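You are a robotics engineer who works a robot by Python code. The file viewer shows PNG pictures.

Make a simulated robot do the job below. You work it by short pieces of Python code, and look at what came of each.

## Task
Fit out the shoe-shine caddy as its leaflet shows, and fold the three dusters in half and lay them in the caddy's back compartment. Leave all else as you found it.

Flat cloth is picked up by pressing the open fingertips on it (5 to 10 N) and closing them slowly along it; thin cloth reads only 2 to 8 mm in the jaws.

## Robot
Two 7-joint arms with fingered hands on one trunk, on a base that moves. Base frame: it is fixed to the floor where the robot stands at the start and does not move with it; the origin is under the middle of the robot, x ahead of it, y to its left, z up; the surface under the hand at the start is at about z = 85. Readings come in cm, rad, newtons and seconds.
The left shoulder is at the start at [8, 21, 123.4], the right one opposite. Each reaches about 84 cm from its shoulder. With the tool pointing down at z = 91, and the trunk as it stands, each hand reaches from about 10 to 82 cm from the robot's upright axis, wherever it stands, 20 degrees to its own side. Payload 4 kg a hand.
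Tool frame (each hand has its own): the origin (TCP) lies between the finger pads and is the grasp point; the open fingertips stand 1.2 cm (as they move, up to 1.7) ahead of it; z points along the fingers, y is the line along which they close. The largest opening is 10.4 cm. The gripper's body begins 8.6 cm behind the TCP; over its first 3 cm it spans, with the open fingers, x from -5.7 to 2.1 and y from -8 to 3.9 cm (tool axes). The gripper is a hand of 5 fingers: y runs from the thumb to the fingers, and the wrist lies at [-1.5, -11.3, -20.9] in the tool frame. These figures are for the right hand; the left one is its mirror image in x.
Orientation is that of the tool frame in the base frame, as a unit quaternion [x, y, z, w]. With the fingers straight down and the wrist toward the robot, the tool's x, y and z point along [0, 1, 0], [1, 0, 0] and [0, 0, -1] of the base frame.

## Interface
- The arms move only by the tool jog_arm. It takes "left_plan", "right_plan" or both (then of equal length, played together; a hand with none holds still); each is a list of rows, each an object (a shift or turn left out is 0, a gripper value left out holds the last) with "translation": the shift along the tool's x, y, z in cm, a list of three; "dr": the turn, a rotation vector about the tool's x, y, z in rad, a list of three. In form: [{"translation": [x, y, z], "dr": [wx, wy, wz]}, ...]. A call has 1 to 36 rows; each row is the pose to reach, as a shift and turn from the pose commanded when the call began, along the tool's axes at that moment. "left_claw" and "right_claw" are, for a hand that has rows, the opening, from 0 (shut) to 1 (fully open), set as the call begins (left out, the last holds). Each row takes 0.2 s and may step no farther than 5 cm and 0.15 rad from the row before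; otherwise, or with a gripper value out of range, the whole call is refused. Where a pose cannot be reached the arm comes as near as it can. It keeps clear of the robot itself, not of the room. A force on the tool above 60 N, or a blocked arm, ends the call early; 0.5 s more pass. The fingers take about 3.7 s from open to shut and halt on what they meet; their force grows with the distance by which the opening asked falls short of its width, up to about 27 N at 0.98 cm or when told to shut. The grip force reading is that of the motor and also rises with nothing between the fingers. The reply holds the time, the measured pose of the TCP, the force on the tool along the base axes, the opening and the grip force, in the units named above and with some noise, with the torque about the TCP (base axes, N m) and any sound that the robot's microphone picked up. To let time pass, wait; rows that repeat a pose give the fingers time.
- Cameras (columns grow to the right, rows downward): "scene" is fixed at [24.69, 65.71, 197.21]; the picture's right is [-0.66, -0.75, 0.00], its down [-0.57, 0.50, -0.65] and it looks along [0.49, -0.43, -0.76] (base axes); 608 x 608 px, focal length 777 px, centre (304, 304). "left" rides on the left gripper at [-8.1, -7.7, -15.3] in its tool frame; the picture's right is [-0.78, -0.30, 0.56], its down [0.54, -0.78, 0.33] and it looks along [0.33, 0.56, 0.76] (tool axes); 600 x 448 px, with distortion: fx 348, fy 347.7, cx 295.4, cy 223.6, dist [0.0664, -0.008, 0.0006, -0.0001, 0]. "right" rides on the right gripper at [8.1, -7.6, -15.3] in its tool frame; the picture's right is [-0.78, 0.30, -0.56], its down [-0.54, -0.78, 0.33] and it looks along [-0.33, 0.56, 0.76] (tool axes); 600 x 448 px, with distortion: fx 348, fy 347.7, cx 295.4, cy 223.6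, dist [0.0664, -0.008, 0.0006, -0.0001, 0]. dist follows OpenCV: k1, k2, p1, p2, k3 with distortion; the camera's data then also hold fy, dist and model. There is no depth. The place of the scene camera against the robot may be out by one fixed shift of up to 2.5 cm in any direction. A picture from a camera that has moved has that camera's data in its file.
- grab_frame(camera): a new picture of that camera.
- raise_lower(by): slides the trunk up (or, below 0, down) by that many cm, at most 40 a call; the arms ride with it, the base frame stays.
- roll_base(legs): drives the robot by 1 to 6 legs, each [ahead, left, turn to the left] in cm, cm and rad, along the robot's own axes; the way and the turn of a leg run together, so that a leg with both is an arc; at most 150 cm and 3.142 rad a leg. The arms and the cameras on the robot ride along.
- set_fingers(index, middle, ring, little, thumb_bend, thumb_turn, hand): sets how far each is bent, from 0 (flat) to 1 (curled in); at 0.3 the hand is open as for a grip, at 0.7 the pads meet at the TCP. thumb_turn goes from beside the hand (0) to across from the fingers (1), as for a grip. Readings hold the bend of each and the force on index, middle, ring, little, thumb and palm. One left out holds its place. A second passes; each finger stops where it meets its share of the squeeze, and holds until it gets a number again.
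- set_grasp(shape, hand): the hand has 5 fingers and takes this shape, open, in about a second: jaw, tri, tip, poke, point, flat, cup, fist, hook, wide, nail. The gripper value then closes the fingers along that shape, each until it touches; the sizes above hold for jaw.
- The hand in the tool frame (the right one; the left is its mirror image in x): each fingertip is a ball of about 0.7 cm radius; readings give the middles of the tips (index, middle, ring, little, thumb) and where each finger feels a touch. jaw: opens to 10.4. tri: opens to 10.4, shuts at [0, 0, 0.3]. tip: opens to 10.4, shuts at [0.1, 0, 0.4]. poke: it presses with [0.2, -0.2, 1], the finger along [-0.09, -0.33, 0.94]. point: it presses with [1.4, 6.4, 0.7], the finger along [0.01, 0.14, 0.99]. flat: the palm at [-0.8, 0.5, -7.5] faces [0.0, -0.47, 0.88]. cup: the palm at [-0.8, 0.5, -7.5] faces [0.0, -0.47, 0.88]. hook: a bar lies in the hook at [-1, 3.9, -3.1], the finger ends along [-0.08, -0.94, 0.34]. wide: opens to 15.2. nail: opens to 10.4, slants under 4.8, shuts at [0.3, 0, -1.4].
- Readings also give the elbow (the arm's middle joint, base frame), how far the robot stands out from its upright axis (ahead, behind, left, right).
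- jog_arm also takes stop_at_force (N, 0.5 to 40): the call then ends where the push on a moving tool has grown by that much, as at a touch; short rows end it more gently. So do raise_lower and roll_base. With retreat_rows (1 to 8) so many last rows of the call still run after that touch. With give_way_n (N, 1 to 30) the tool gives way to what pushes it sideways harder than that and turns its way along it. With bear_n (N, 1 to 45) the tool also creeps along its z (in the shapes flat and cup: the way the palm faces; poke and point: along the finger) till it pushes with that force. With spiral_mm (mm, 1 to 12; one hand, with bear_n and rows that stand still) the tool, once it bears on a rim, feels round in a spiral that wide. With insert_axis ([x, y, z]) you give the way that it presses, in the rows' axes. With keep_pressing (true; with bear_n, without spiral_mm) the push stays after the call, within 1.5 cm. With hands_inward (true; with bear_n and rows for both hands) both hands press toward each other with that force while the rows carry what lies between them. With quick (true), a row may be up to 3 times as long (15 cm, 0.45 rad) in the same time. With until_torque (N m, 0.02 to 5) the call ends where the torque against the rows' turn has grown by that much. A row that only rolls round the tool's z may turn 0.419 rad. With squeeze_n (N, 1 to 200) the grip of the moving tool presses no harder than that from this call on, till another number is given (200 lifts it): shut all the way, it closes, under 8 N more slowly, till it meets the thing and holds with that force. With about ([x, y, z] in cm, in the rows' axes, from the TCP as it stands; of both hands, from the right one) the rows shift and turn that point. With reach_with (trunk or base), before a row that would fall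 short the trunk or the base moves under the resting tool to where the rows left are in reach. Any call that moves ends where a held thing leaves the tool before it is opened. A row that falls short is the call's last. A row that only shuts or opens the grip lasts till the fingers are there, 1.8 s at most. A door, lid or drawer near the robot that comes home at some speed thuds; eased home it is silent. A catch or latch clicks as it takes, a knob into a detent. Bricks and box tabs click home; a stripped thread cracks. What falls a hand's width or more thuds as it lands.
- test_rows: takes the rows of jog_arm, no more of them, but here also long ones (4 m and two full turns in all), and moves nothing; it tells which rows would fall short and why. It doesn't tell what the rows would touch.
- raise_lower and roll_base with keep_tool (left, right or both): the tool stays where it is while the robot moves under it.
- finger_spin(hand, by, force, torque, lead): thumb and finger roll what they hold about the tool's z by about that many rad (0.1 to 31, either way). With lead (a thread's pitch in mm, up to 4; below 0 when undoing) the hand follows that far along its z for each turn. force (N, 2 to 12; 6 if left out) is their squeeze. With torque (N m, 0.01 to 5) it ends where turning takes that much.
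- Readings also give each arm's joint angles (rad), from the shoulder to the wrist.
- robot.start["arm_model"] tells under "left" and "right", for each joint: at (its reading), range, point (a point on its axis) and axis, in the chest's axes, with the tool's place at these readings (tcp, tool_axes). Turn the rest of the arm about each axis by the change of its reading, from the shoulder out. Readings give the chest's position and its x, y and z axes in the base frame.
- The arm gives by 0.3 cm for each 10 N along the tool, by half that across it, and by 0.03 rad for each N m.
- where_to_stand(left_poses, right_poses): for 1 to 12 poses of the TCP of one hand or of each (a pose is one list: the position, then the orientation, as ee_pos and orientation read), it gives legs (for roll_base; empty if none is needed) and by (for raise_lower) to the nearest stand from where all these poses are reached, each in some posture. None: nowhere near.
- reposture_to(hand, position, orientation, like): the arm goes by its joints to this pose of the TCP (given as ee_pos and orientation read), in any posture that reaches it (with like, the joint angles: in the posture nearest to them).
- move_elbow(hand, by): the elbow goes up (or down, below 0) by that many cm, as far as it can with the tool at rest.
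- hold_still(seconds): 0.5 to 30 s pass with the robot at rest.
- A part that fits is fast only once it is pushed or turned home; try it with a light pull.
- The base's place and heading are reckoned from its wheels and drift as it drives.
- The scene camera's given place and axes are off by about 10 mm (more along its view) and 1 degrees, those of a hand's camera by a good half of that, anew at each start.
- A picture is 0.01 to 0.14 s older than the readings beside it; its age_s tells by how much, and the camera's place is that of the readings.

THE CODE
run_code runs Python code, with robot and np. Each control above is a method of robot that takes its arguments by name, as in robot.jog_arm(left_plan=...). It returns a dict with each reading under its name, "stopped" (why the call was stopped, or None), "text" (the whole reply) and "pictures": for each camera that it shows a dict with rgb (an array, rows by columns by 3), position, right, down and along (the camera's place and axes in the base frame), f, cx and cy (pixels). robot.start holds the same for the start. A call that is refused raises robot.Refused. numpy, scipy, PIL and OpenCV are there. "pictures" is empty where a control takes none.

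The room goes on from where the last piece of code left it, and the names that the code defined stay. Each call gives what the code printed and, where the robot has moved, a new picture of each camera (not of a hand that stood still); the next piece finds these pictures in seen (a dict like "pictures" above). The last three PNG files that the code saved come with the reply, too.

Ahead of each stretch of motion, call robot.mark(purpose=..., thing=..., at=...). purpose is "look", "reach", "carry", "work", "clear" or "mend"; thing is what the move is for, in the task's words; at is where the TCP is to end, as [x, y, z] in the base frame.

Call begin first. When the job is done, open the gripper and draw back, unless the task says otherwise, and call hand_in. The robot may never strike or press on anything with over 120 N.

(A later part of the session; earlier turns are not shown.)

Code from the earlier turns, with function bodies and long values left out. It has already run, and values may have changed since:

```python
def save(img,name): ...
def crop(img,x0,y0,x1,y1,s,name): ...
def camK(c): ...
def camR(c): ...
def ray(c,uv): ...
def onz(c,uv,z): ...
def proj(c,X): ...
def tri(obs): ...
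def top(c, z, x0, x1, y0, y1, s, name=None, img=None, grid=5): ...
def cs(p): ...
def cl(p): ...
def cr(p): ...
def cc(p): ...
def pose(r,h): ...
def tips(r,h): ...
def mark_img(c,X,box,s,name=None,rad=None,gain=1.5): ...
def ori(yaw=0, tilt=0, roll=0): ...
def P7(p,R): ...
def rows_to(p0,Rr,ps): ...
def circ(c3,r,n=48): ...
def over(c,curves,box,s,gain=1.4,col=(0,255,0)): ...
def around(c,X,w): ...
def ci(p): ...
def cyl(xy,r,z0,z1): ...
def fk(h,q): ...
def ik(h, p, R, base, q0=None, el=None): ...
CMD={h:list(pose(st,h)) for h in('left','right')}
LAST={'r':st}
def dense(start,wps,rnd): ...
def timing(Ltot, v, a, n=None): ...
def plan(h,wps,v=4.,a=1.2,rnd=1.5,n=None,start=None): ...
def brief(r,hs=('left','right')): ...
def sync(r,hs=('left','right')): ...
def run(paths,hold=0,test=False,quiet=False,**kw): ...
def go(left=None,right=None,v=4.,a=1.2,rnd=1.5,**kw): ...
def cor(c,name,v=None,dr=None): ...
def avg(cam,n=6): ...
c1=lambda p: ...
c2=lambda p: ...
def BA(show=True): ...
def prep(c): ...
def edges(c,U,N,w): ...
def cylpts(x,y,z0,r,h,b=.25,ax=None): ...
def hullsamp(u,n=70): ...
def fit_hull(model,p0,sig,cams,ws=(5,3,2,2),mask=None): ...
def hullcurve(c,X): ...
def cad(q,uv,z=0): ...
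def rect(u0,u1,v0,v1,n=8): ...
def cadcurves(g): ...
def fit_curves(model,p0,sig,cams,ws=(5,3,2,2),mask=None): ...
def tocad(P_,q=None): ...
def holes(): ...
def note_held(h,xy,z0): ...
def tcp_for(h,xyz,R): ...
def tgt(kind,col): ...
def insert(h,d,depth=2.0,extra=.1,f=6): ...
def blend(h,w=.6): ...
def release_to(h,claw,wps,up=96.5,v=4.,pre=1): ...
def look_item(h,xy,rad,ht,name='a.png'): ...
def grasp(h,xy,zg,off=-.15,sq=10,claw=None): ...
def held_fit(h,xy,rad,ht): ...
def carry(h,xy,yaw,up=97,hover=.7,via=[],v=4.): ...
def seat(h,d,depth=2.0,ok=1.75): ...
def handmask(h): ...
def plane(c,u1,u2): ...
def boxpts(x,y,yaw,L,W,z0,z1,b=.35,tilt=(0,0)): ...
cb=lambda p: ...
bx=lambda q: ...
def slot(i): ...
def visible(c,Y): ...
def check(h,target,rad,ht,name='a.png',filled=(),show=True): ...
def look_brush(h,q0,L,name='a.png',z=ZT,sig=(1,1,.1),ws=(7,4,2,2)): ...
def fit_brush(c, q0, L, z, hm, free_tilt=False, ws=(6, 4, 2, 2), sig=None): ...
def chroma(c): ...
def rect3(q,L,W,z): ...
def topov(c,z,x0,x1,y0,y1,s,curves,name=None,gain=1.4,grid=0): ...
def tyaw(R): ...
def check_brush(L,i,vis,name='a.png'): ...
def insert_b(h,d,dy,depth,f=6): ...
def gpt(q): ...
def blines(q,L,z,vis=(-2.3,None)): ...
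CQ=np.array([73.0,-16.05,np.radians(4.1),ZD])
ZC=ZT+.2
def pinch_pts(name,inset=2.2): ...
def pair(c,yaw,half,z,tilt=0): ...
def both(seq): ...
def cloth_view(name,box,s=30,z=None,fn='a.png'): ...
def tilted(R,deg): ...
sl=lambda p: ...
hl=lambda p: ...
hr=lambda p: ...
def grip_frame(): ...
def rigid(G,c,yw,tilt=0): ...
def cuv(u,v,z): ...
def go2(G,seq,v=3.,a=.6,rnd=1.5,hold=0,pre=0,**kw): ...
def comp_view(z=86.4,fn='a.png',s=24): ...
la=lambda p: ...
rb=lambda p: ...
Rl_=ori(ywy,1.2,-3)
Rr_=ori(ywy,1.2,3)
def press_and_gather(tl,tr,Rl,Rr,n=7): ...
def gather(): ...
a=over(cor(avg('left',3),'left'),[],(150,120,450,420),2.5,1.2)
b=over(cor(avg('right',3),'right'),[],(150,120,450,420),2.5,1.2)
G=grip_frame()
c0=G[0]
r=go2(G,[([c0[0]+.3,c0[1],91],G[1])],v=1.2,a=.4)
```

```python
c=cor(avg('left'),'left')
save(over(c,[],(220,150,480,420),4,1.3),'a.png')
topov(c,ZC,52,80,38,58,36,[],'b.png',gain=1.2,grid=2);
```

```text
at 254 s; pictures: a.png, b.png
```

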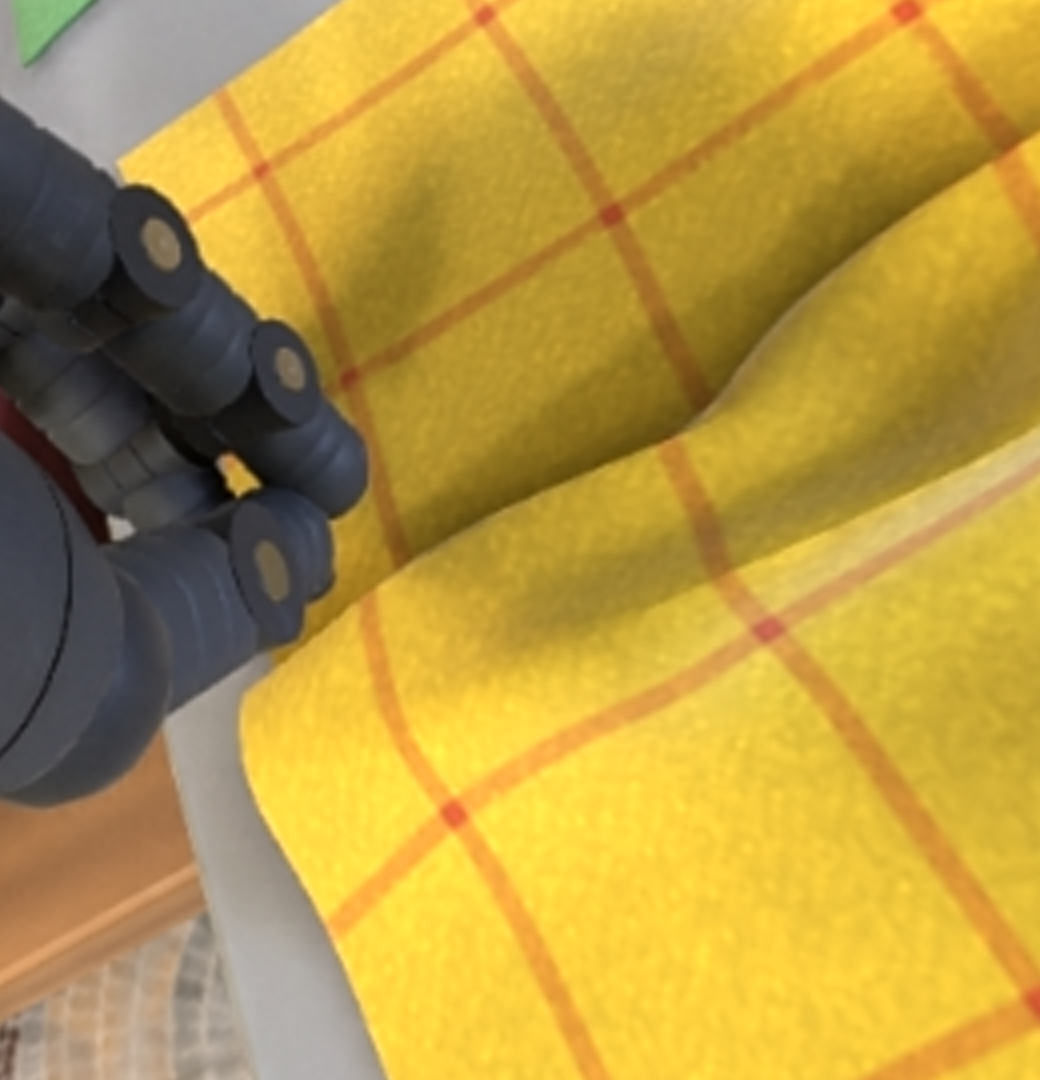

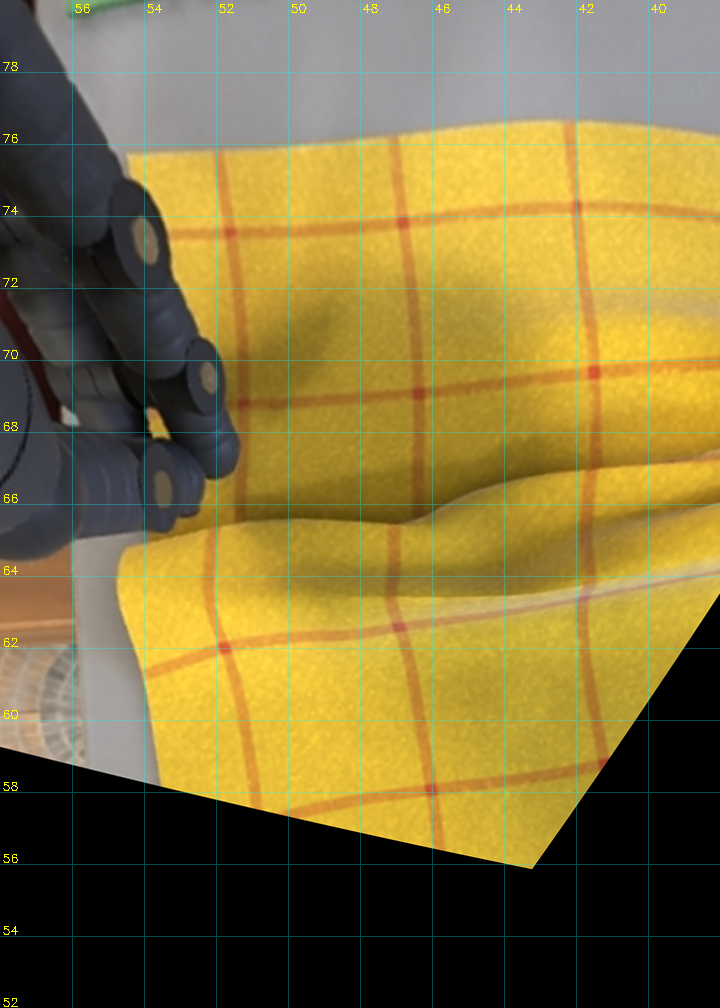

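```python
robot.mark(purpose='mend',thing='yellow duster: left pinch slipped',at=[65.25,51.3,86.2])
sync(LAST['r']);p0=CMD['left'][0];Rl_=ori(3.5,1.6,-2.5)
path=[(p0+[0,0,.0],CMD['left'][1])]*3+plan('left',[([65.25,51.3,88.2],Rl_),([65.25,51.3,86.45],Rl_)],v=.5,a=.3,n=8,rnd=.3)
r=run({'left':path},left_claw=.5);blend('left')
r=run({'left':[tuple(CMD['left'])]*7},bear_n=8);print(tips(r,'left')[[0,1,4]],r['left_torque'])
a=over(cor(avg('left',3),'left'),[],(150,120,450,420),2.5,1.2)
r=run({'left':[tuple(CMD['left'])]*11},bear_n=7,left_claw=0,squeeze_n=15);print(r['left_fingertips'])
b=over(cor(avg('left',3),'left'),[],(150,120,450,420),2.5,1.2);save(np.hstack([a,b]),'a.png')
```

```text
t 257.4 stopped None base [28.67, 7.18, -0.003] chest z 128.32 | 
  left [65.25 51.27 86.43] dcmd [ 0.   -0.03 -0.02] [ 0.01  0.21 -0.15] F [1.1, -1.8, 0.6] w 5.21 g 0.0 ff [0.0, 0.0, 0.0, 0.0, 0.0, 0.1] elb [35.6, 29.9, 98.4] q [ 1.55  0.12 -0.61  1.7   0.6  -1.38 -0.84]
  >> ["left joints allow a turn about the tool's z of: [2.967, -2.269]"]
t 259.2 stopped None base [28.67, 7.18, -0.003] chest z 128.33 | 
  left [65.27 51.36 86.26] dcmd [ 0.02  0.08 -0.18] [ 0.08  0.17 -0.06] F [-0.1, -0.4, 8.1] w 5.26 g 0.0 ff [0.1, 0.0, 0.0, 0.1, 0.1, 0.0] elb [35.7, 30.1, 98.4] q [ 1.55  0.13 -0.61  1.69  0.6  -1.37 -0.84]
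  >> ["left joints allow a turn about the tool's z of: [2.967, -2.269]"]
[[68.59 50.59 85.9 ]
 [68.49 52.36 85.93]
 [61.94 51.08 85.87]] [-0.07, 0.33, -0.17]
t 263.8 stopped None base [28.67, 7.18, -0.003] chest z 128.32 | 
  left [65.24 51.35 86.12] dcmd [-0.03 -0.01 -0.14] [ 0.01 -0.32  0.01] F [-1.9, 0.3, 6.1] w 0.0 g 14.9 ff [0.1, 0.1, 0.0, 0.1, 0.0, 0.0] elb [35.7, 29.9, 98.3] q [ 1.55  0.12 -0.61  1.69  0.6  -1.37 -0.85]
  >> ["left joints allow a turn about the tool's z of: [2.967, -2.269]"]
[[-0.83, -0.35, 0.12], [0.85, -0.37, 0.23], [2.45, -0.45, -6.45], [3.71, -0.55, -7.02], [-0.13, -1.74, 0.22]]
at 264 s; pictures: scene, left, a.png
```

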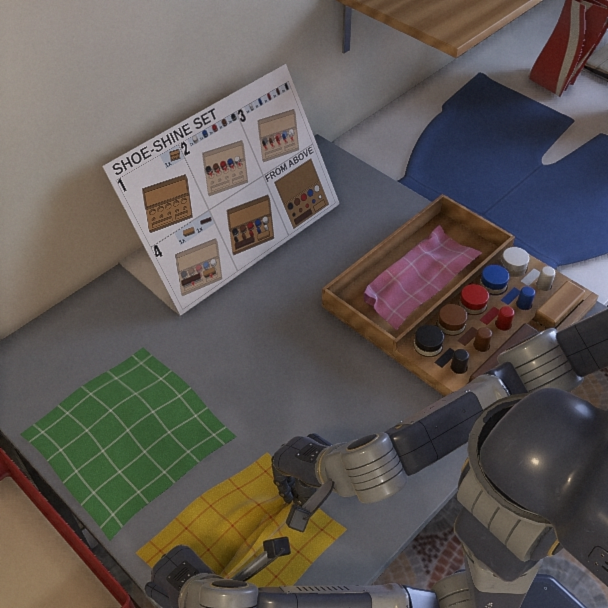

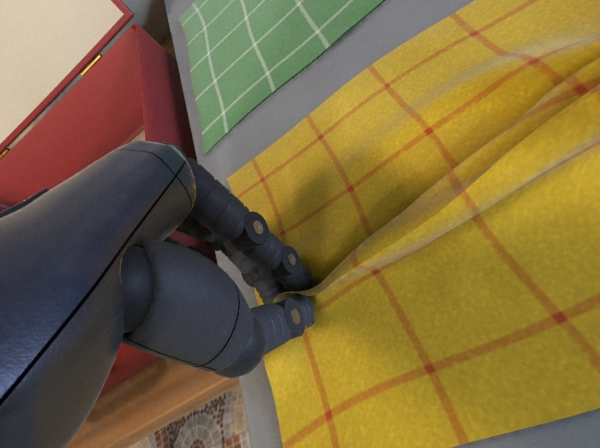

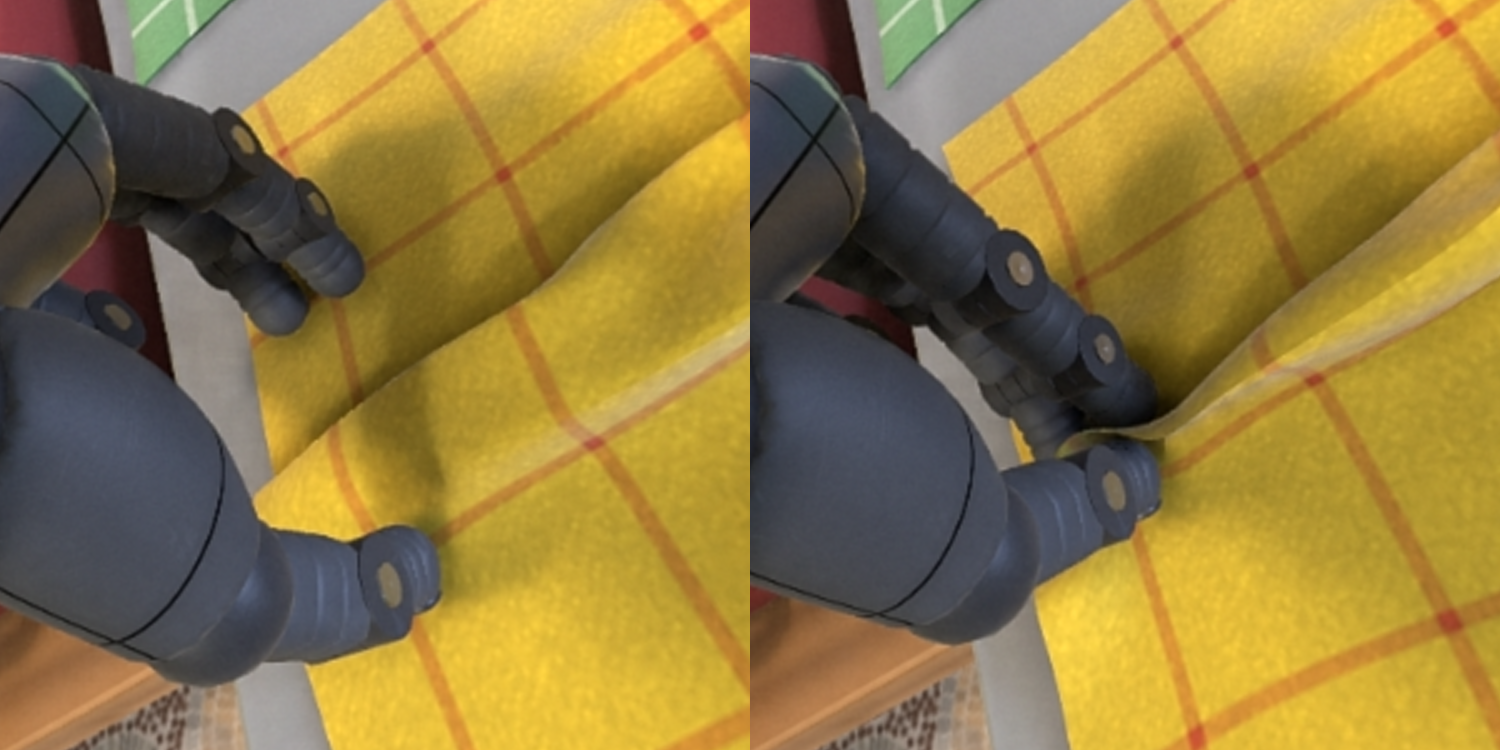

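```python
robot.mark(purpose='work',thing='yellow duster: lift by the midline to fold it',at=[68.0,32.4,103.0])
sync(LAST['r']);pl0,pr0=CMD['left'][0].copy(),CMD['right'][0].copy()
kw=dict(left=[([pl0[0]+.3,pl0[1],92],CMD['left'][1]),([pl0[0]+3,pl0[1]-.5,103],CMD['left'][1])],right=[([pr0[0],pr0[1],92.2],CMD['right'][1]),([pr0[0]+2.3,pr0[1]-.5,103],CMD['right'][1])],v=1.6,a=.3)
t_=go(test=True,**kw);assert 'every row' in t_['text']
r=go(**kw);blend('left');blend('right')
print(r['left_fingertips'],r['right_fingertips'])
s=cor(avg('scene'),'scene')
save(over(s,[],(120,400,380,608),4.5,1.4),'b.png')
HL=cor(avg('left'),'left');HR=cor(avg('right'),'right')
save(np.hstack([over(HL,[],(200,100,600,448),2.2,1.2),over(HR,[],(0,100,400,448),2.2,1.2)]),'a.png')
```

```text
17 rows: every row is in reach
left fingertips at the last pose, as now bent (base frame): [[68.0, 49.9, 102.5], [67.8, 51.6, 102.5], [67.5, 53.5, 109.1], [67.3, 54.7, 109.5], [66.6, 50.6, 102.5]]
right fingertips at the last pose, as now bent (base frame): [[68.5, 32.8, 102.7], [68.7, 31.1, 102.7], [67.8, 29.0, 109.3], [67.9, 27.8, 109.9], [67.6, 31.9, 102.8]]
t 267.6 stopped None base [28.67, 7.18, -0.003] chest z 128.38 | 
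  left [ 68.28  50.8  102.64] dcmd [ 0.04 -0.05 -0.36] [-0.16 -0.16  0.16] F [0.7, 0.5, 0.7] w 0.0 g 15.1 ff [0.1, 0.1, 0.0, 0.0, 0.1, 0.0] elb [38.3, 41.3, 101.5] q [ 1.38  0.52 -0.58  1.91  0.74 -1.72 -0.35]
  right [ 68.31  31.94 103.01] dcmd [0.03 0.05 0.01] [ 0.    0.   -0.16] F [-1.1, -2.3, -1.4] w 0.0 g 12.8 ff [0.0, 0.0, 0.0, 0.0, 0.1, 0.0] elb [54.2, 1.8, 110.0] q [-0.79  0.96 -0.65  1.2  -0.08 -1.75  1.21]
  >> ["left joints allow a turn about the tool's z of: [3.142, -1.222]", "right joints allow a turn about the tool's z of: [1.047, -2.618]"]
[[-0.72, -0.21, 0.24], [0.85, -0.37, 0.23], [2.45, -0.45, -6.45], [3.71, -0.55, -7.02], [-0.12, -1.58, 0.24]] [[0.97, 0.25, 0.36], [-0.83, 0.42, 0.27], [-2.43, -0.56, -6.51], [-3.71, -0.53, -7.15], [0.04, -0.64, 0.22]]
at 270 s; pictures: scene, right, left, b.png, a.png
```

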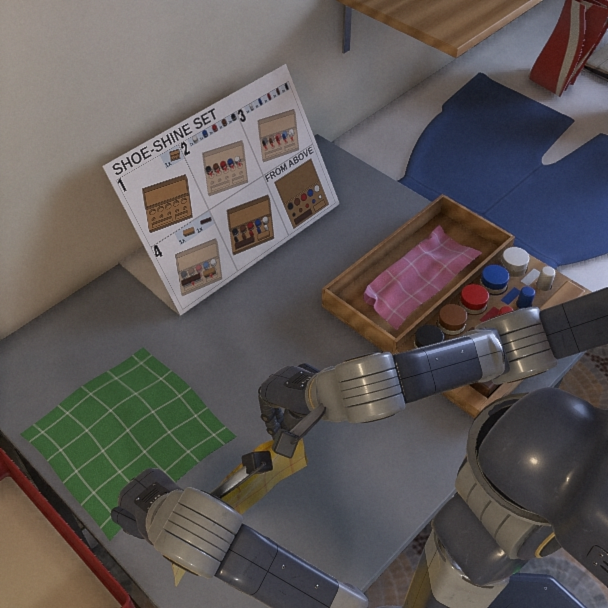

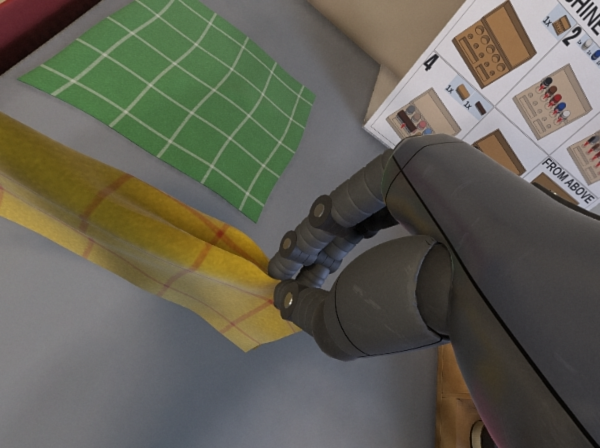

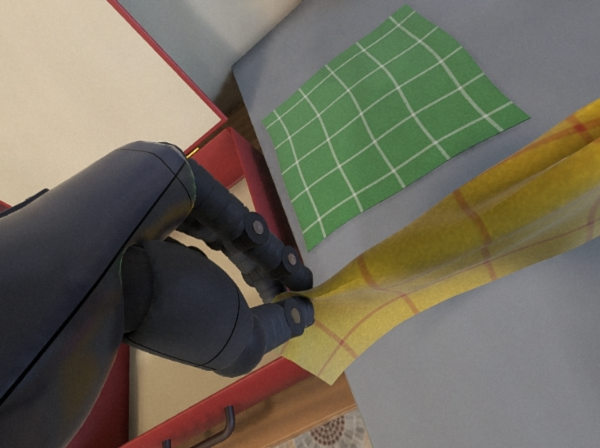

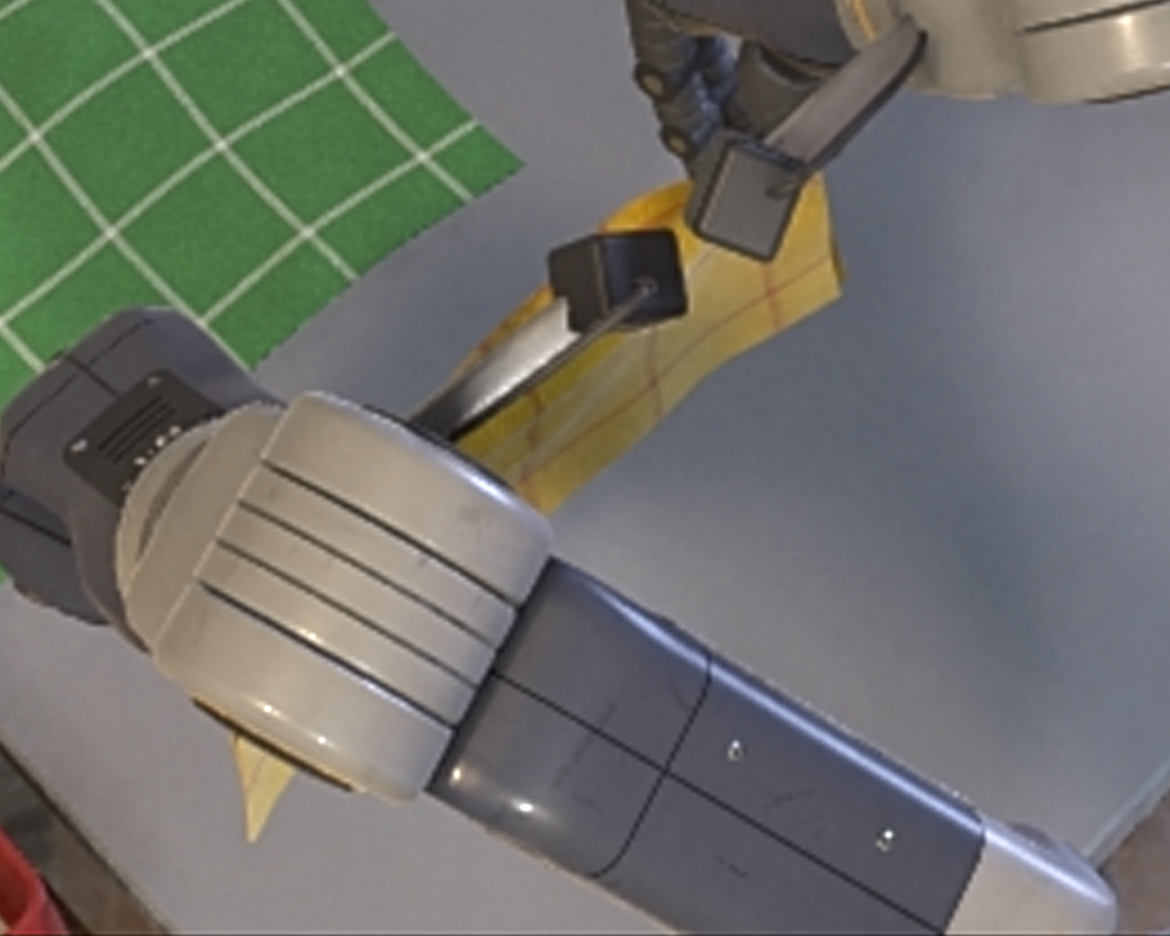

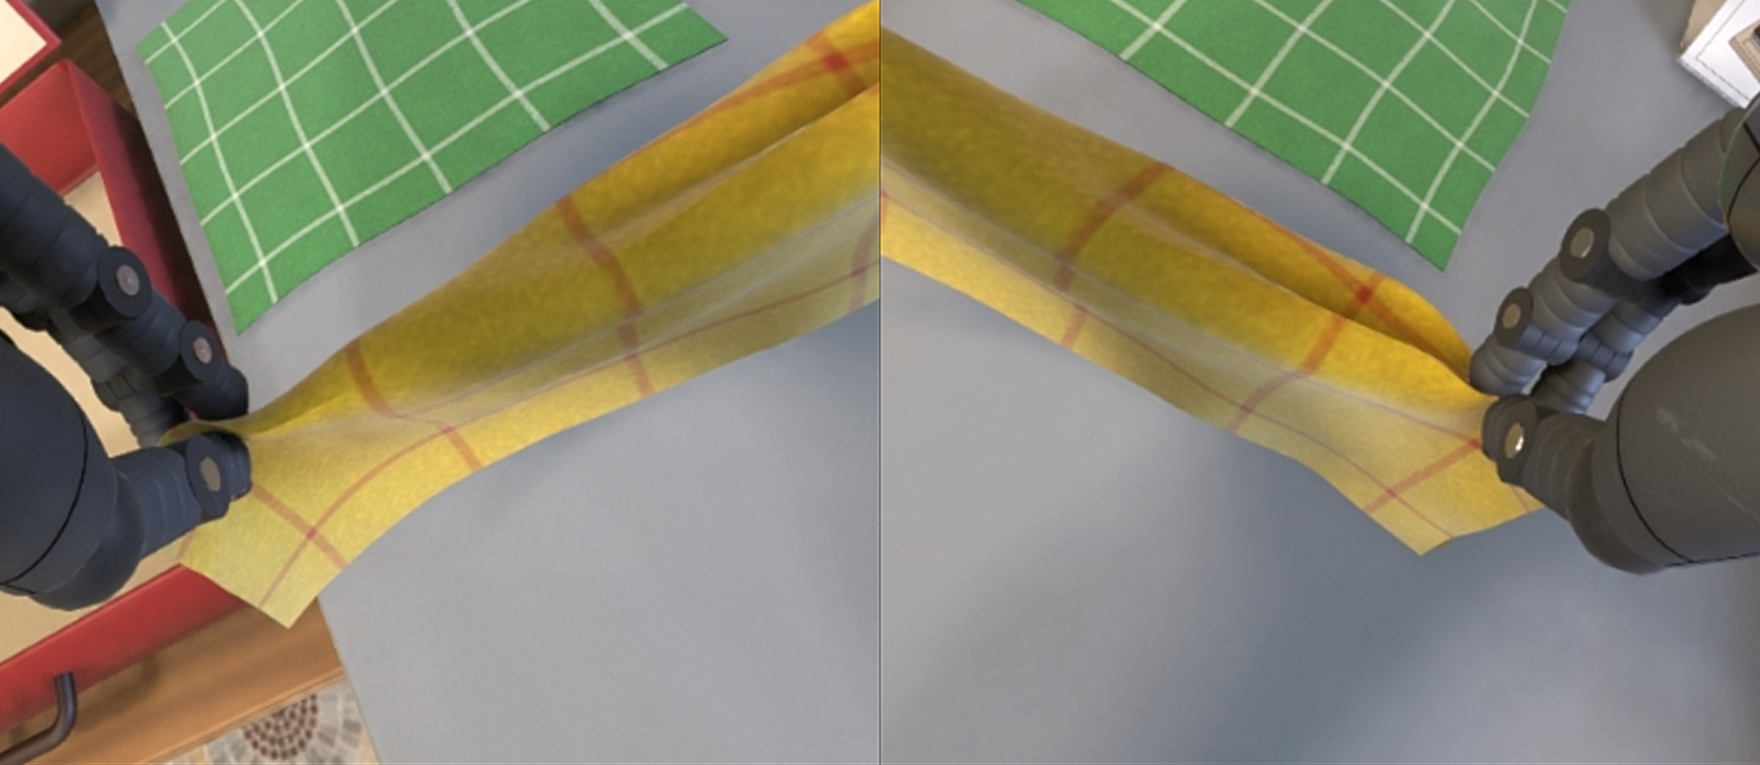

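```python
sl=lambda p:(120+p[0]/4.5,400+p[1]/4.5)
G=grip_frame();c0=G[0];print(c0,np.degrees(G[1]))
for nm,o in [('NL',[(s,sl((252,842))),(HL,hl((290,628)))]),('NR',[(s,sl((842,295))),(HR,hr((1421,555)))]),('edge mid',[(HL,hl((648,393))),(HR,hr((1068,347)))]),('edge 7.5r',[(HL,hl((857,308))),(HR,hr((1232,428))),(s,sl((660,418)))]),('mid stripe',[(HL,hl((835,63))),(HR,hr((1364,294)))])]:
    X,e=tri(o);print(nm,X-c0,e)
# true pinch points
pin={h:tips(LAST['r'],h)[[0,1,4,4]].mean(0) for h in('left','right')};print(pin)
e=pin['left']-pin['right'];G=((pin['left']+pin['right'])/2*[1,1,0]+[0,0,c0[2]],np.arctan2(-e[0],e[1]),None)
G=(G[0],G[1],{h:(CMD[h][0]-G[0],CMD[h][1].copy()) for h in('left','right')});print(G[0],np.degrees(G[1]))
yw=CQ[2]
robot.mark(purpose='carry',thing='folded yellow duster',at=[*map(float,cuv(13.2,-9.4,89.6))])
seq=[(G[0]+[3,-4,2.3],G[1]),(cuv(7.5,0,105.3),yw),(cuv(7.5,0,100),yw)]
t_=go2(G,seq,test=True,v=3,a=.45);assert 'every row' in t_['text']
r=go2(G,seq,v=3,a=.45)
HL=cor(avg('left'),'left');HR=cor(avg('right'),'right')
save(np.hstack([over(HL,[],(250,100,600,448),2.5,1.4),over(HR,[],(0,100,350,448),2.5,1.4)]),'a.png')
s=cor(avg('scene'),'scene');save(over(s,[],(300,170,560,400),4.5,1.6),'b.png')
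```

```text
[ 68.28  41.37 102.9 ] 0.103071661482603
NL [-3.58 12.56 -8.99] [0.2, 0.2]
NR [ -1.87 -11.55  -8.55] [0.07, 0.07]
edge mid [-1.29  0.25 -9.38] [0.02, 0.02]
edge 7.5r [-1.41 -4.54 -8.36] [0.12, 0.06, 0.1]
mid stripe [ 0.72 -5.01 -1.27] [0.01, 0.01]
{'left': array([ 67.36,  50.7 , 102.37]), 'right': array([ 68.16,  32.  , 102.74])}
[ 67.76  41.35 102.9 ] 2.4544184212705
29 rows: every row is in reach
left fingertips at the last pose, as now bent (base frame): [[80.6, -6.9, 99.6], [80.3, -5.2, 99.5], [79.9, -3.4, 106.1], [79.7, -2.2, 106.6], [79.1, -6.3, 99.5]]
right fingertips at the last pose, as now bent (base frame): [[81.5, -24.0, 99.8], [81.7, -25.7, 99.8], [80.9, -27.9, 106.5], [81.0, -29.1, 107.0], [80.6, -24.9, 99.9]]
t 277.0 stopped None base [28.67, 7.18, -0.003] chest z 128.25 | 
  left [80.71 -6.05 99.77] dcmd [-0.   -0.01 -0.12] [-0.18  0.05  0.12] F [-0.9, -0.1, -0.6] w 0.0 g 14.5 ff [0.0, 0.0, 0.1, 0.0, 0.1, 0.1] elb [59.8, 22.3, 109.8] q [-0.3   0.95 -0.91  1.27  0.1  -1.62  1.2 ]
  right [ 81.23 -24.97 100.11] dcmd [-0.06 -0.04 -0.  ] [ 0.07  0.04 -0.  ] F [-2.2, 0.7, 0.9] w 0.0 g 12.9 ff [0.0, 0.0, 0.1, 0.1, 0.0, 0.1] elb [47.3, -22.6, 101.5] q [ 0.62  0.54 -0.28  1.7   0.44 -1.58 -0.25]
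  >> ["left joints allow a turn about the tool's z of: [2.443, -1.222]", "right joints allow a turn about the tool's z of: [1.92, -2.967]"]
at 278 s; pictures: scene, right, left, a.png, b.png
```

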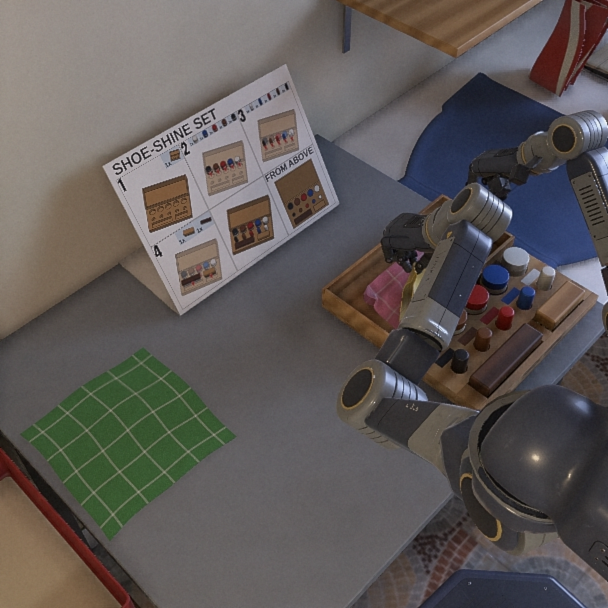

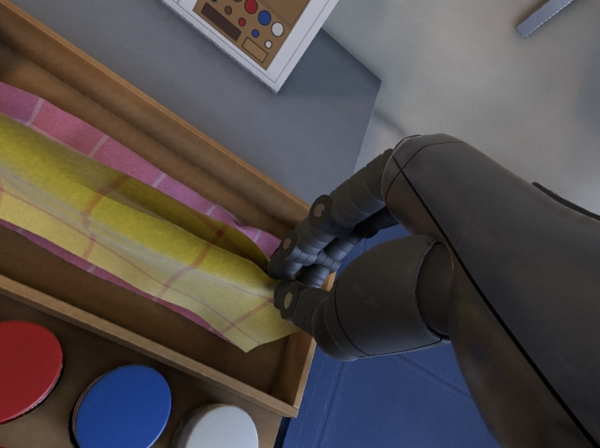

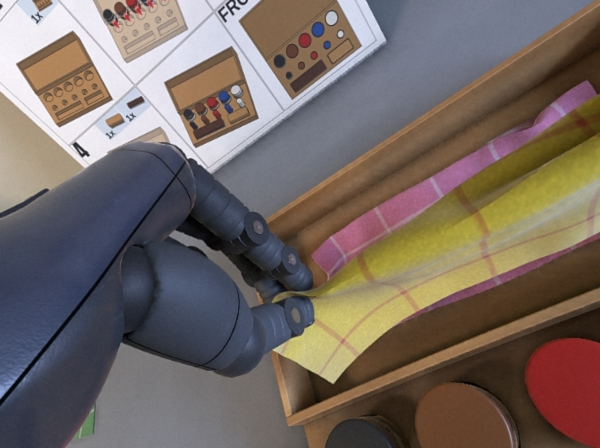

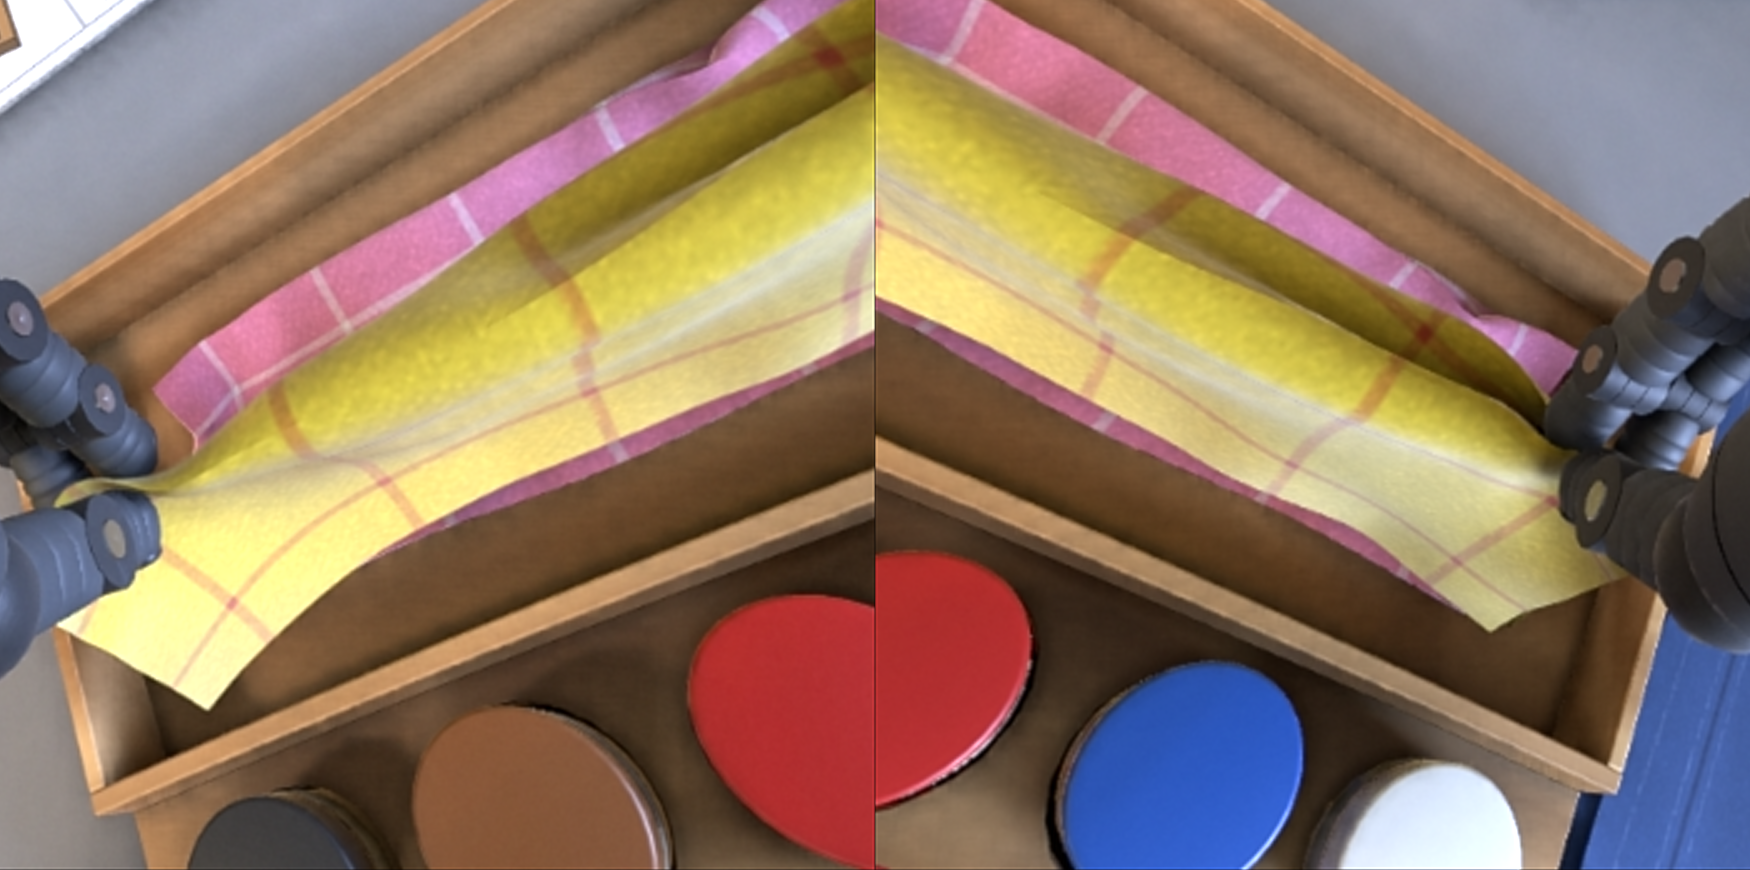

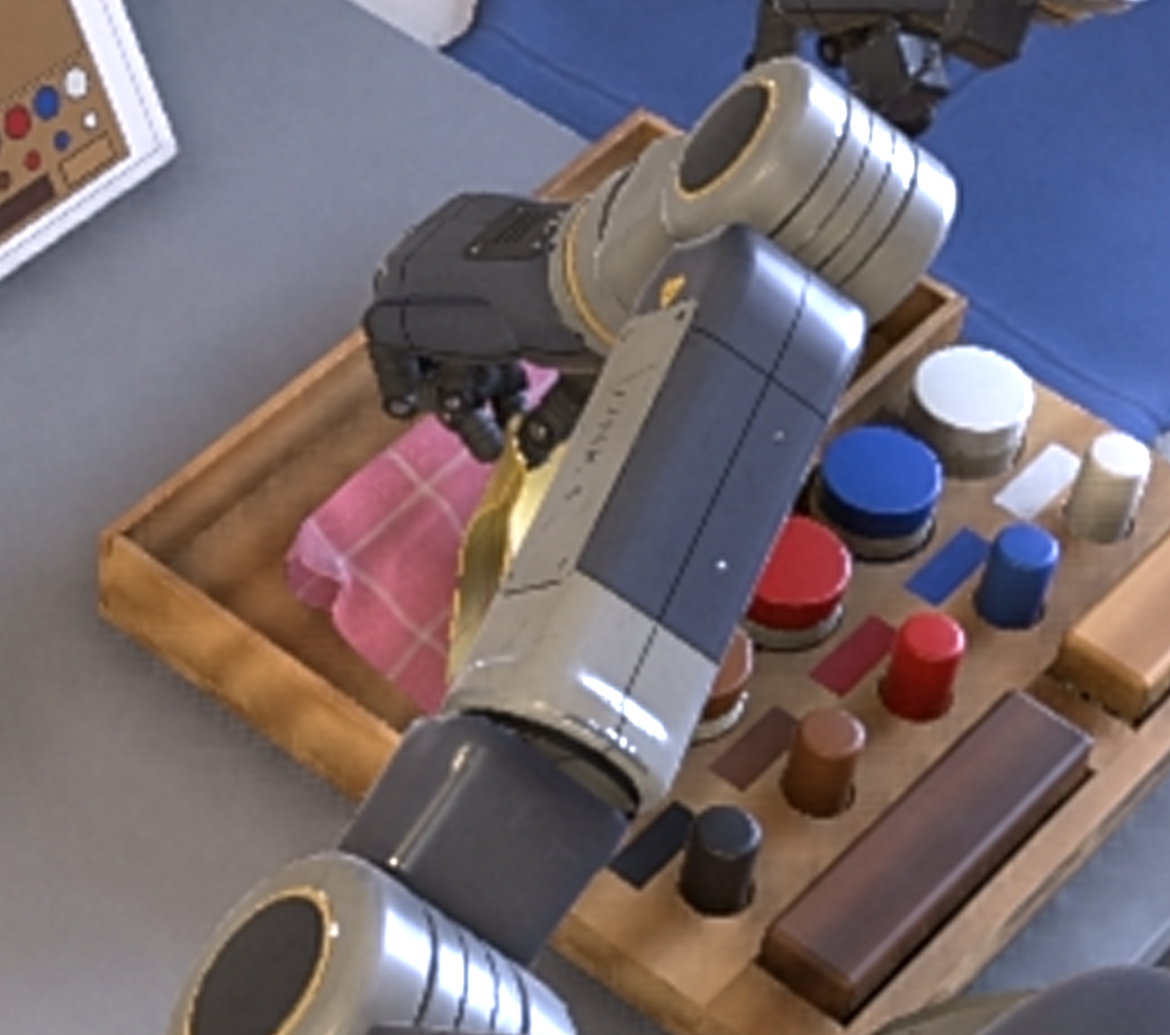

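```python
seq=[(cuv(6.2,0,98.2),yw),(cuv(6.2,0,95.2),yw),(cuv(9.9,0,92.8),yw),(cuv(12.3,0,90.7),yw),(cuv(13.1,0,89.6),yw)]
t_=go2(G,seq,test=True,v=1.1,a=.3,rnd=.7);assert 'every row' in t_['text']
r=go2(G,seq,v=1.1,a=.3,rnd=.7)
comp_view()
s=cor(avg('scene'),'scene');save(over(s,[],(300,170,560,400),4.5,1.6),'b.png')
```

```text
17 rows: every row is in reach
left fingertips at the last pose, as now bent (base frame): [[86.2, -6.5, 89.2], [85.8, -4.8, 89.1], [85.5, -2.9, 95.8], [85.3, -1.7, 96.2], [84.7, -5.9, 89.1]]
right fingertips at the last pose, as now bent (base frame): [[87.1, -23.6, 89.4], [87.4, -25.3, 89.4], [86.5, -27.5, 96.1], [86.6, -28.7, 96.6], [86.2, -24.5, 89.5]]
t 282.4 stopped None base [28.67, 7.18, -0.003] chest z 128.31 | 
  left [86.3  -5.63 89.37] dcmd [-0.    0.01 -0.12] [ 0.32 -0.1  -0.12] F [-0.2, 0.4, -0.1] w 0.0 g 15.3 ff [0.1, 0.0, 0.0, 0.0, 0.0, 0.0] elb [58.9, 21.8, 108.9] q [-0.33  0.91 -0.93  0.89  0.07 -1.24  1.22]
  right [ 86.87 -24.53  89.7 ] dcmd [-0.01 -0.   -0.01] [0.07 0.03 0.16] F [-2.0, -1.5, 2.6] w 0.0 g 12.5 ff [0.1, 0.0, 0.0, 0.0, 0.0, 0.0] elb [47.3, -21.4, 101.2] q [ 0.54  0.51 -0.3   1.33  0.41 -1.2  -0.33]
  >> ["left joints allow a turn about the tool's z of: [1.745, -0.698]", "right joints allow a turn about the tool's z of: [2.443, -1.571]"]
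at 282 s; pictures: scene, right, left, a.png, b.png
```

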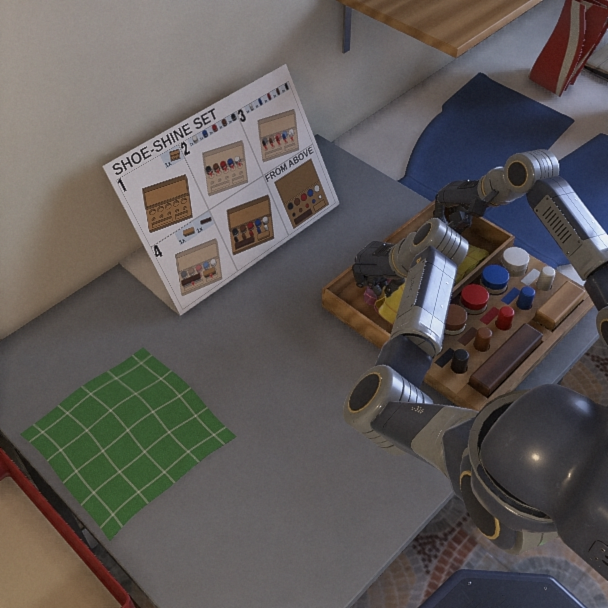

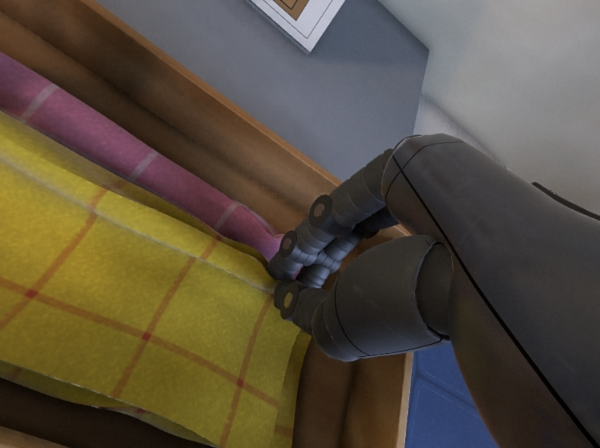

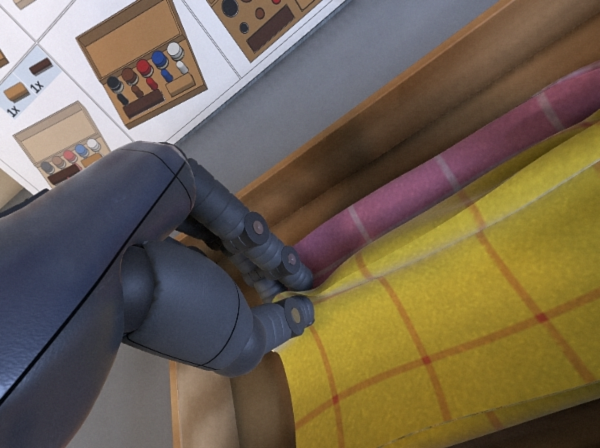

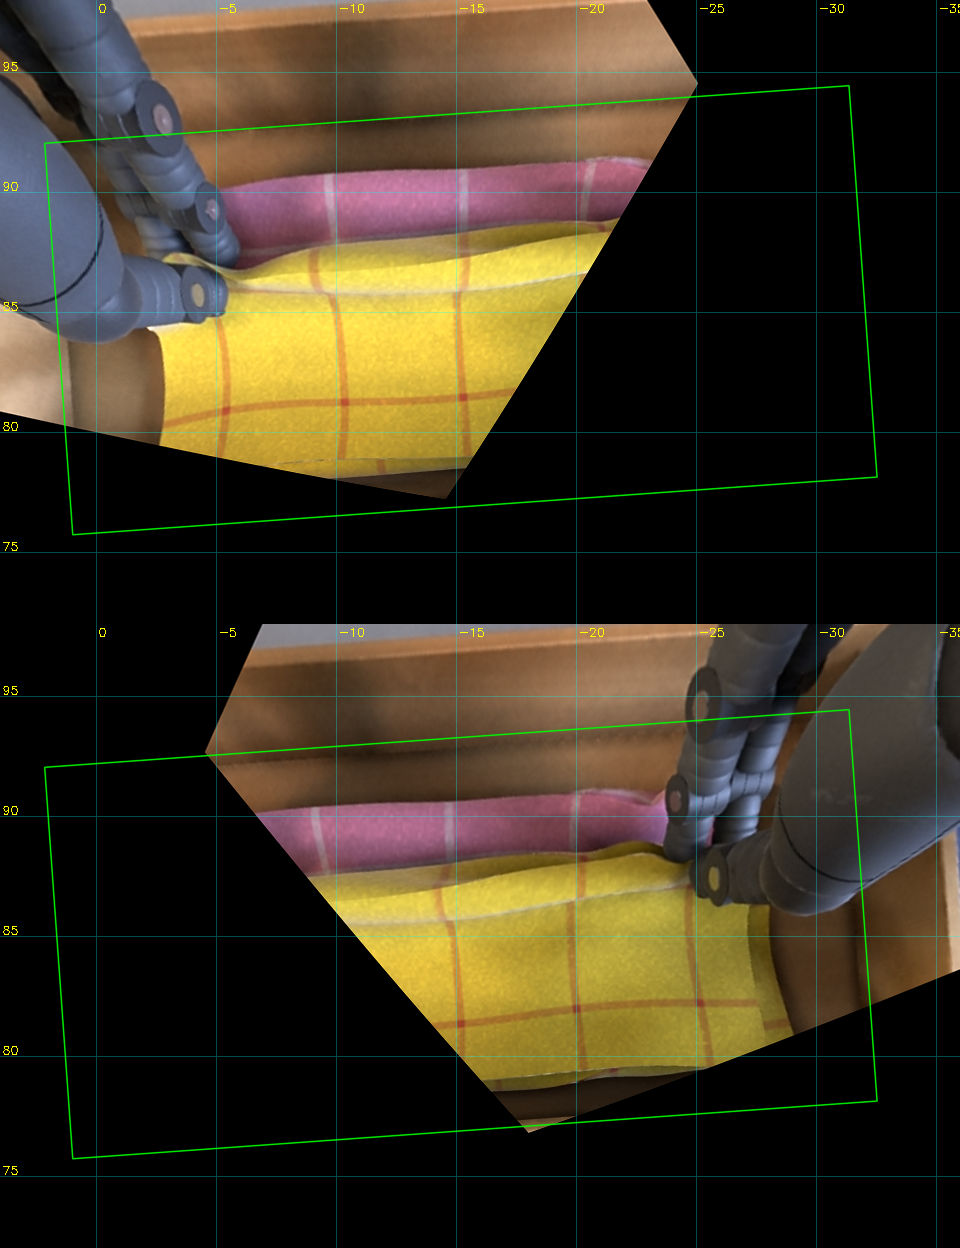

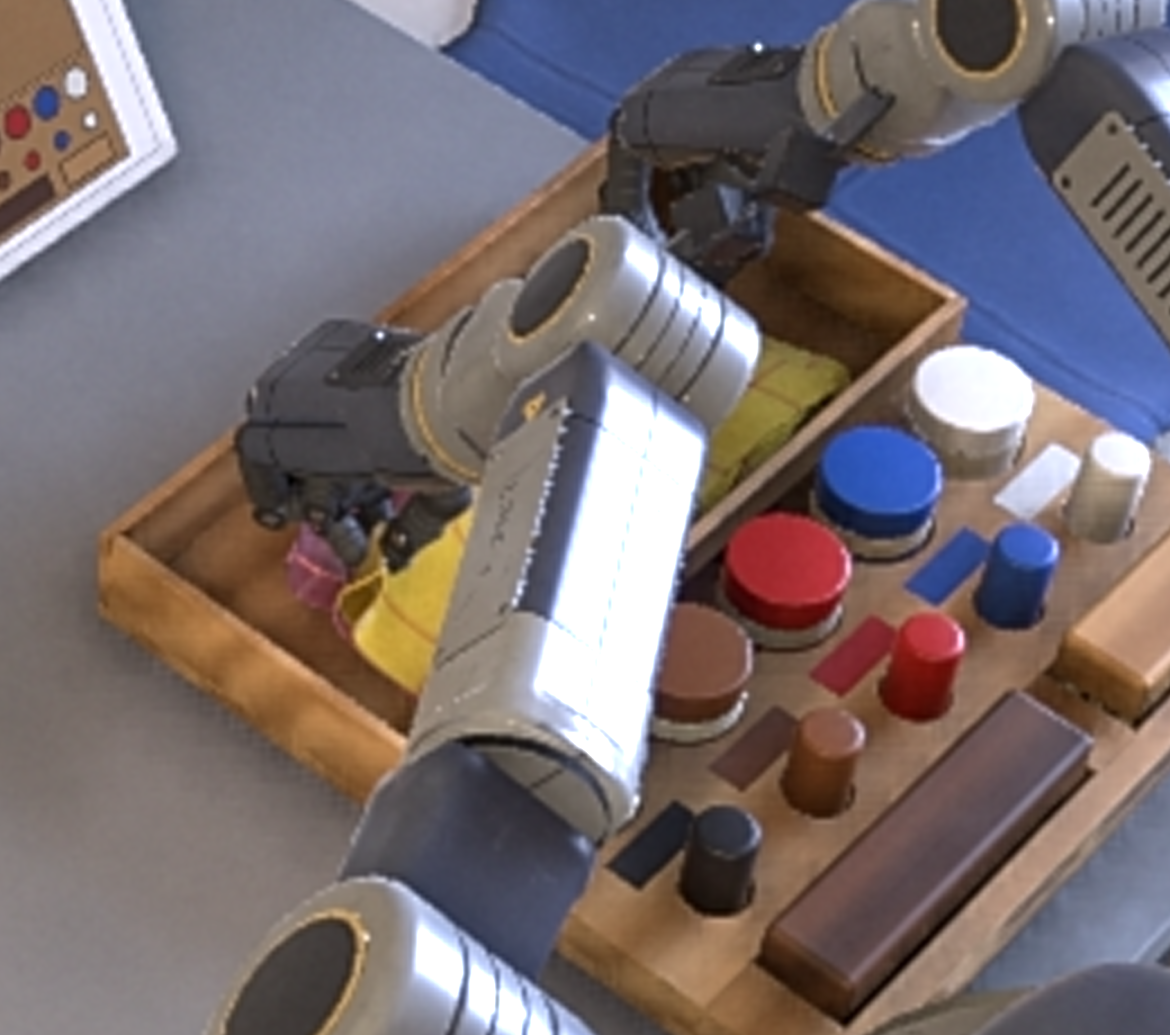

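```python
robot.mark(purpose='clear',thing='yellow duster',at=[*map(float,cuv(13.5,-9.4,100))])
r=go2(G,[(cuv(13.8,0,93.5),yw),(cuv(13.0,0,100),yw)],v=2.5,a=.5,pre=4,left_claw=.35,right_claw=.35)
comp_view(z=87)
HL=cor(avg('left',8),'left');HR=cor(avg('right',8),'right')
save(np.hstack([over(HL,[],(300,130,600,448),3,1.15),over(HR,[],(0,130,300,448),3,1.3)]),'b.png')
```

```text
t 286.5 stopped None base [28.67, 7.18, -0.003] chest z 128.37 | 
  left [86.22 -5.63 99.87] dcmd [ 0.02  0.01 -0.02] [-0.02  0.21  0.12] F [0.6, 1.2, -2.7] w 3.7 g 0.0 ff [0.1, 0.0, 0.0, 0.0, 0.0, 0.0] elb [61.2, 21.7, 112.0] q [-0.3   1.04 -0.87  1.07  0.15 -1.48  1.13]
  right [ 86.82 -24.54 100.14] dcmd [ 0.04 -0.01  0.03] [ 0.07  0.04 -0.  ] F [-1.1, 0.3, -1.2] w 3.78 g 0.0 ff [0.0, 0.1, 0.0, 0.0, 0.1, 0.1] elb [50.9, -23.3, 103.6] q [ 0.53  0.67 -0.28  1.48  0.42 -1.49 -0.22]
  >> ["left joints allow a turn about the tool's z of: [2.094, -0.873]", "right joints allow a turn about the tool's z of: [2.618, -1.745]"]
at 287 s; pictures: scene, right, left, a.png, b.png
```

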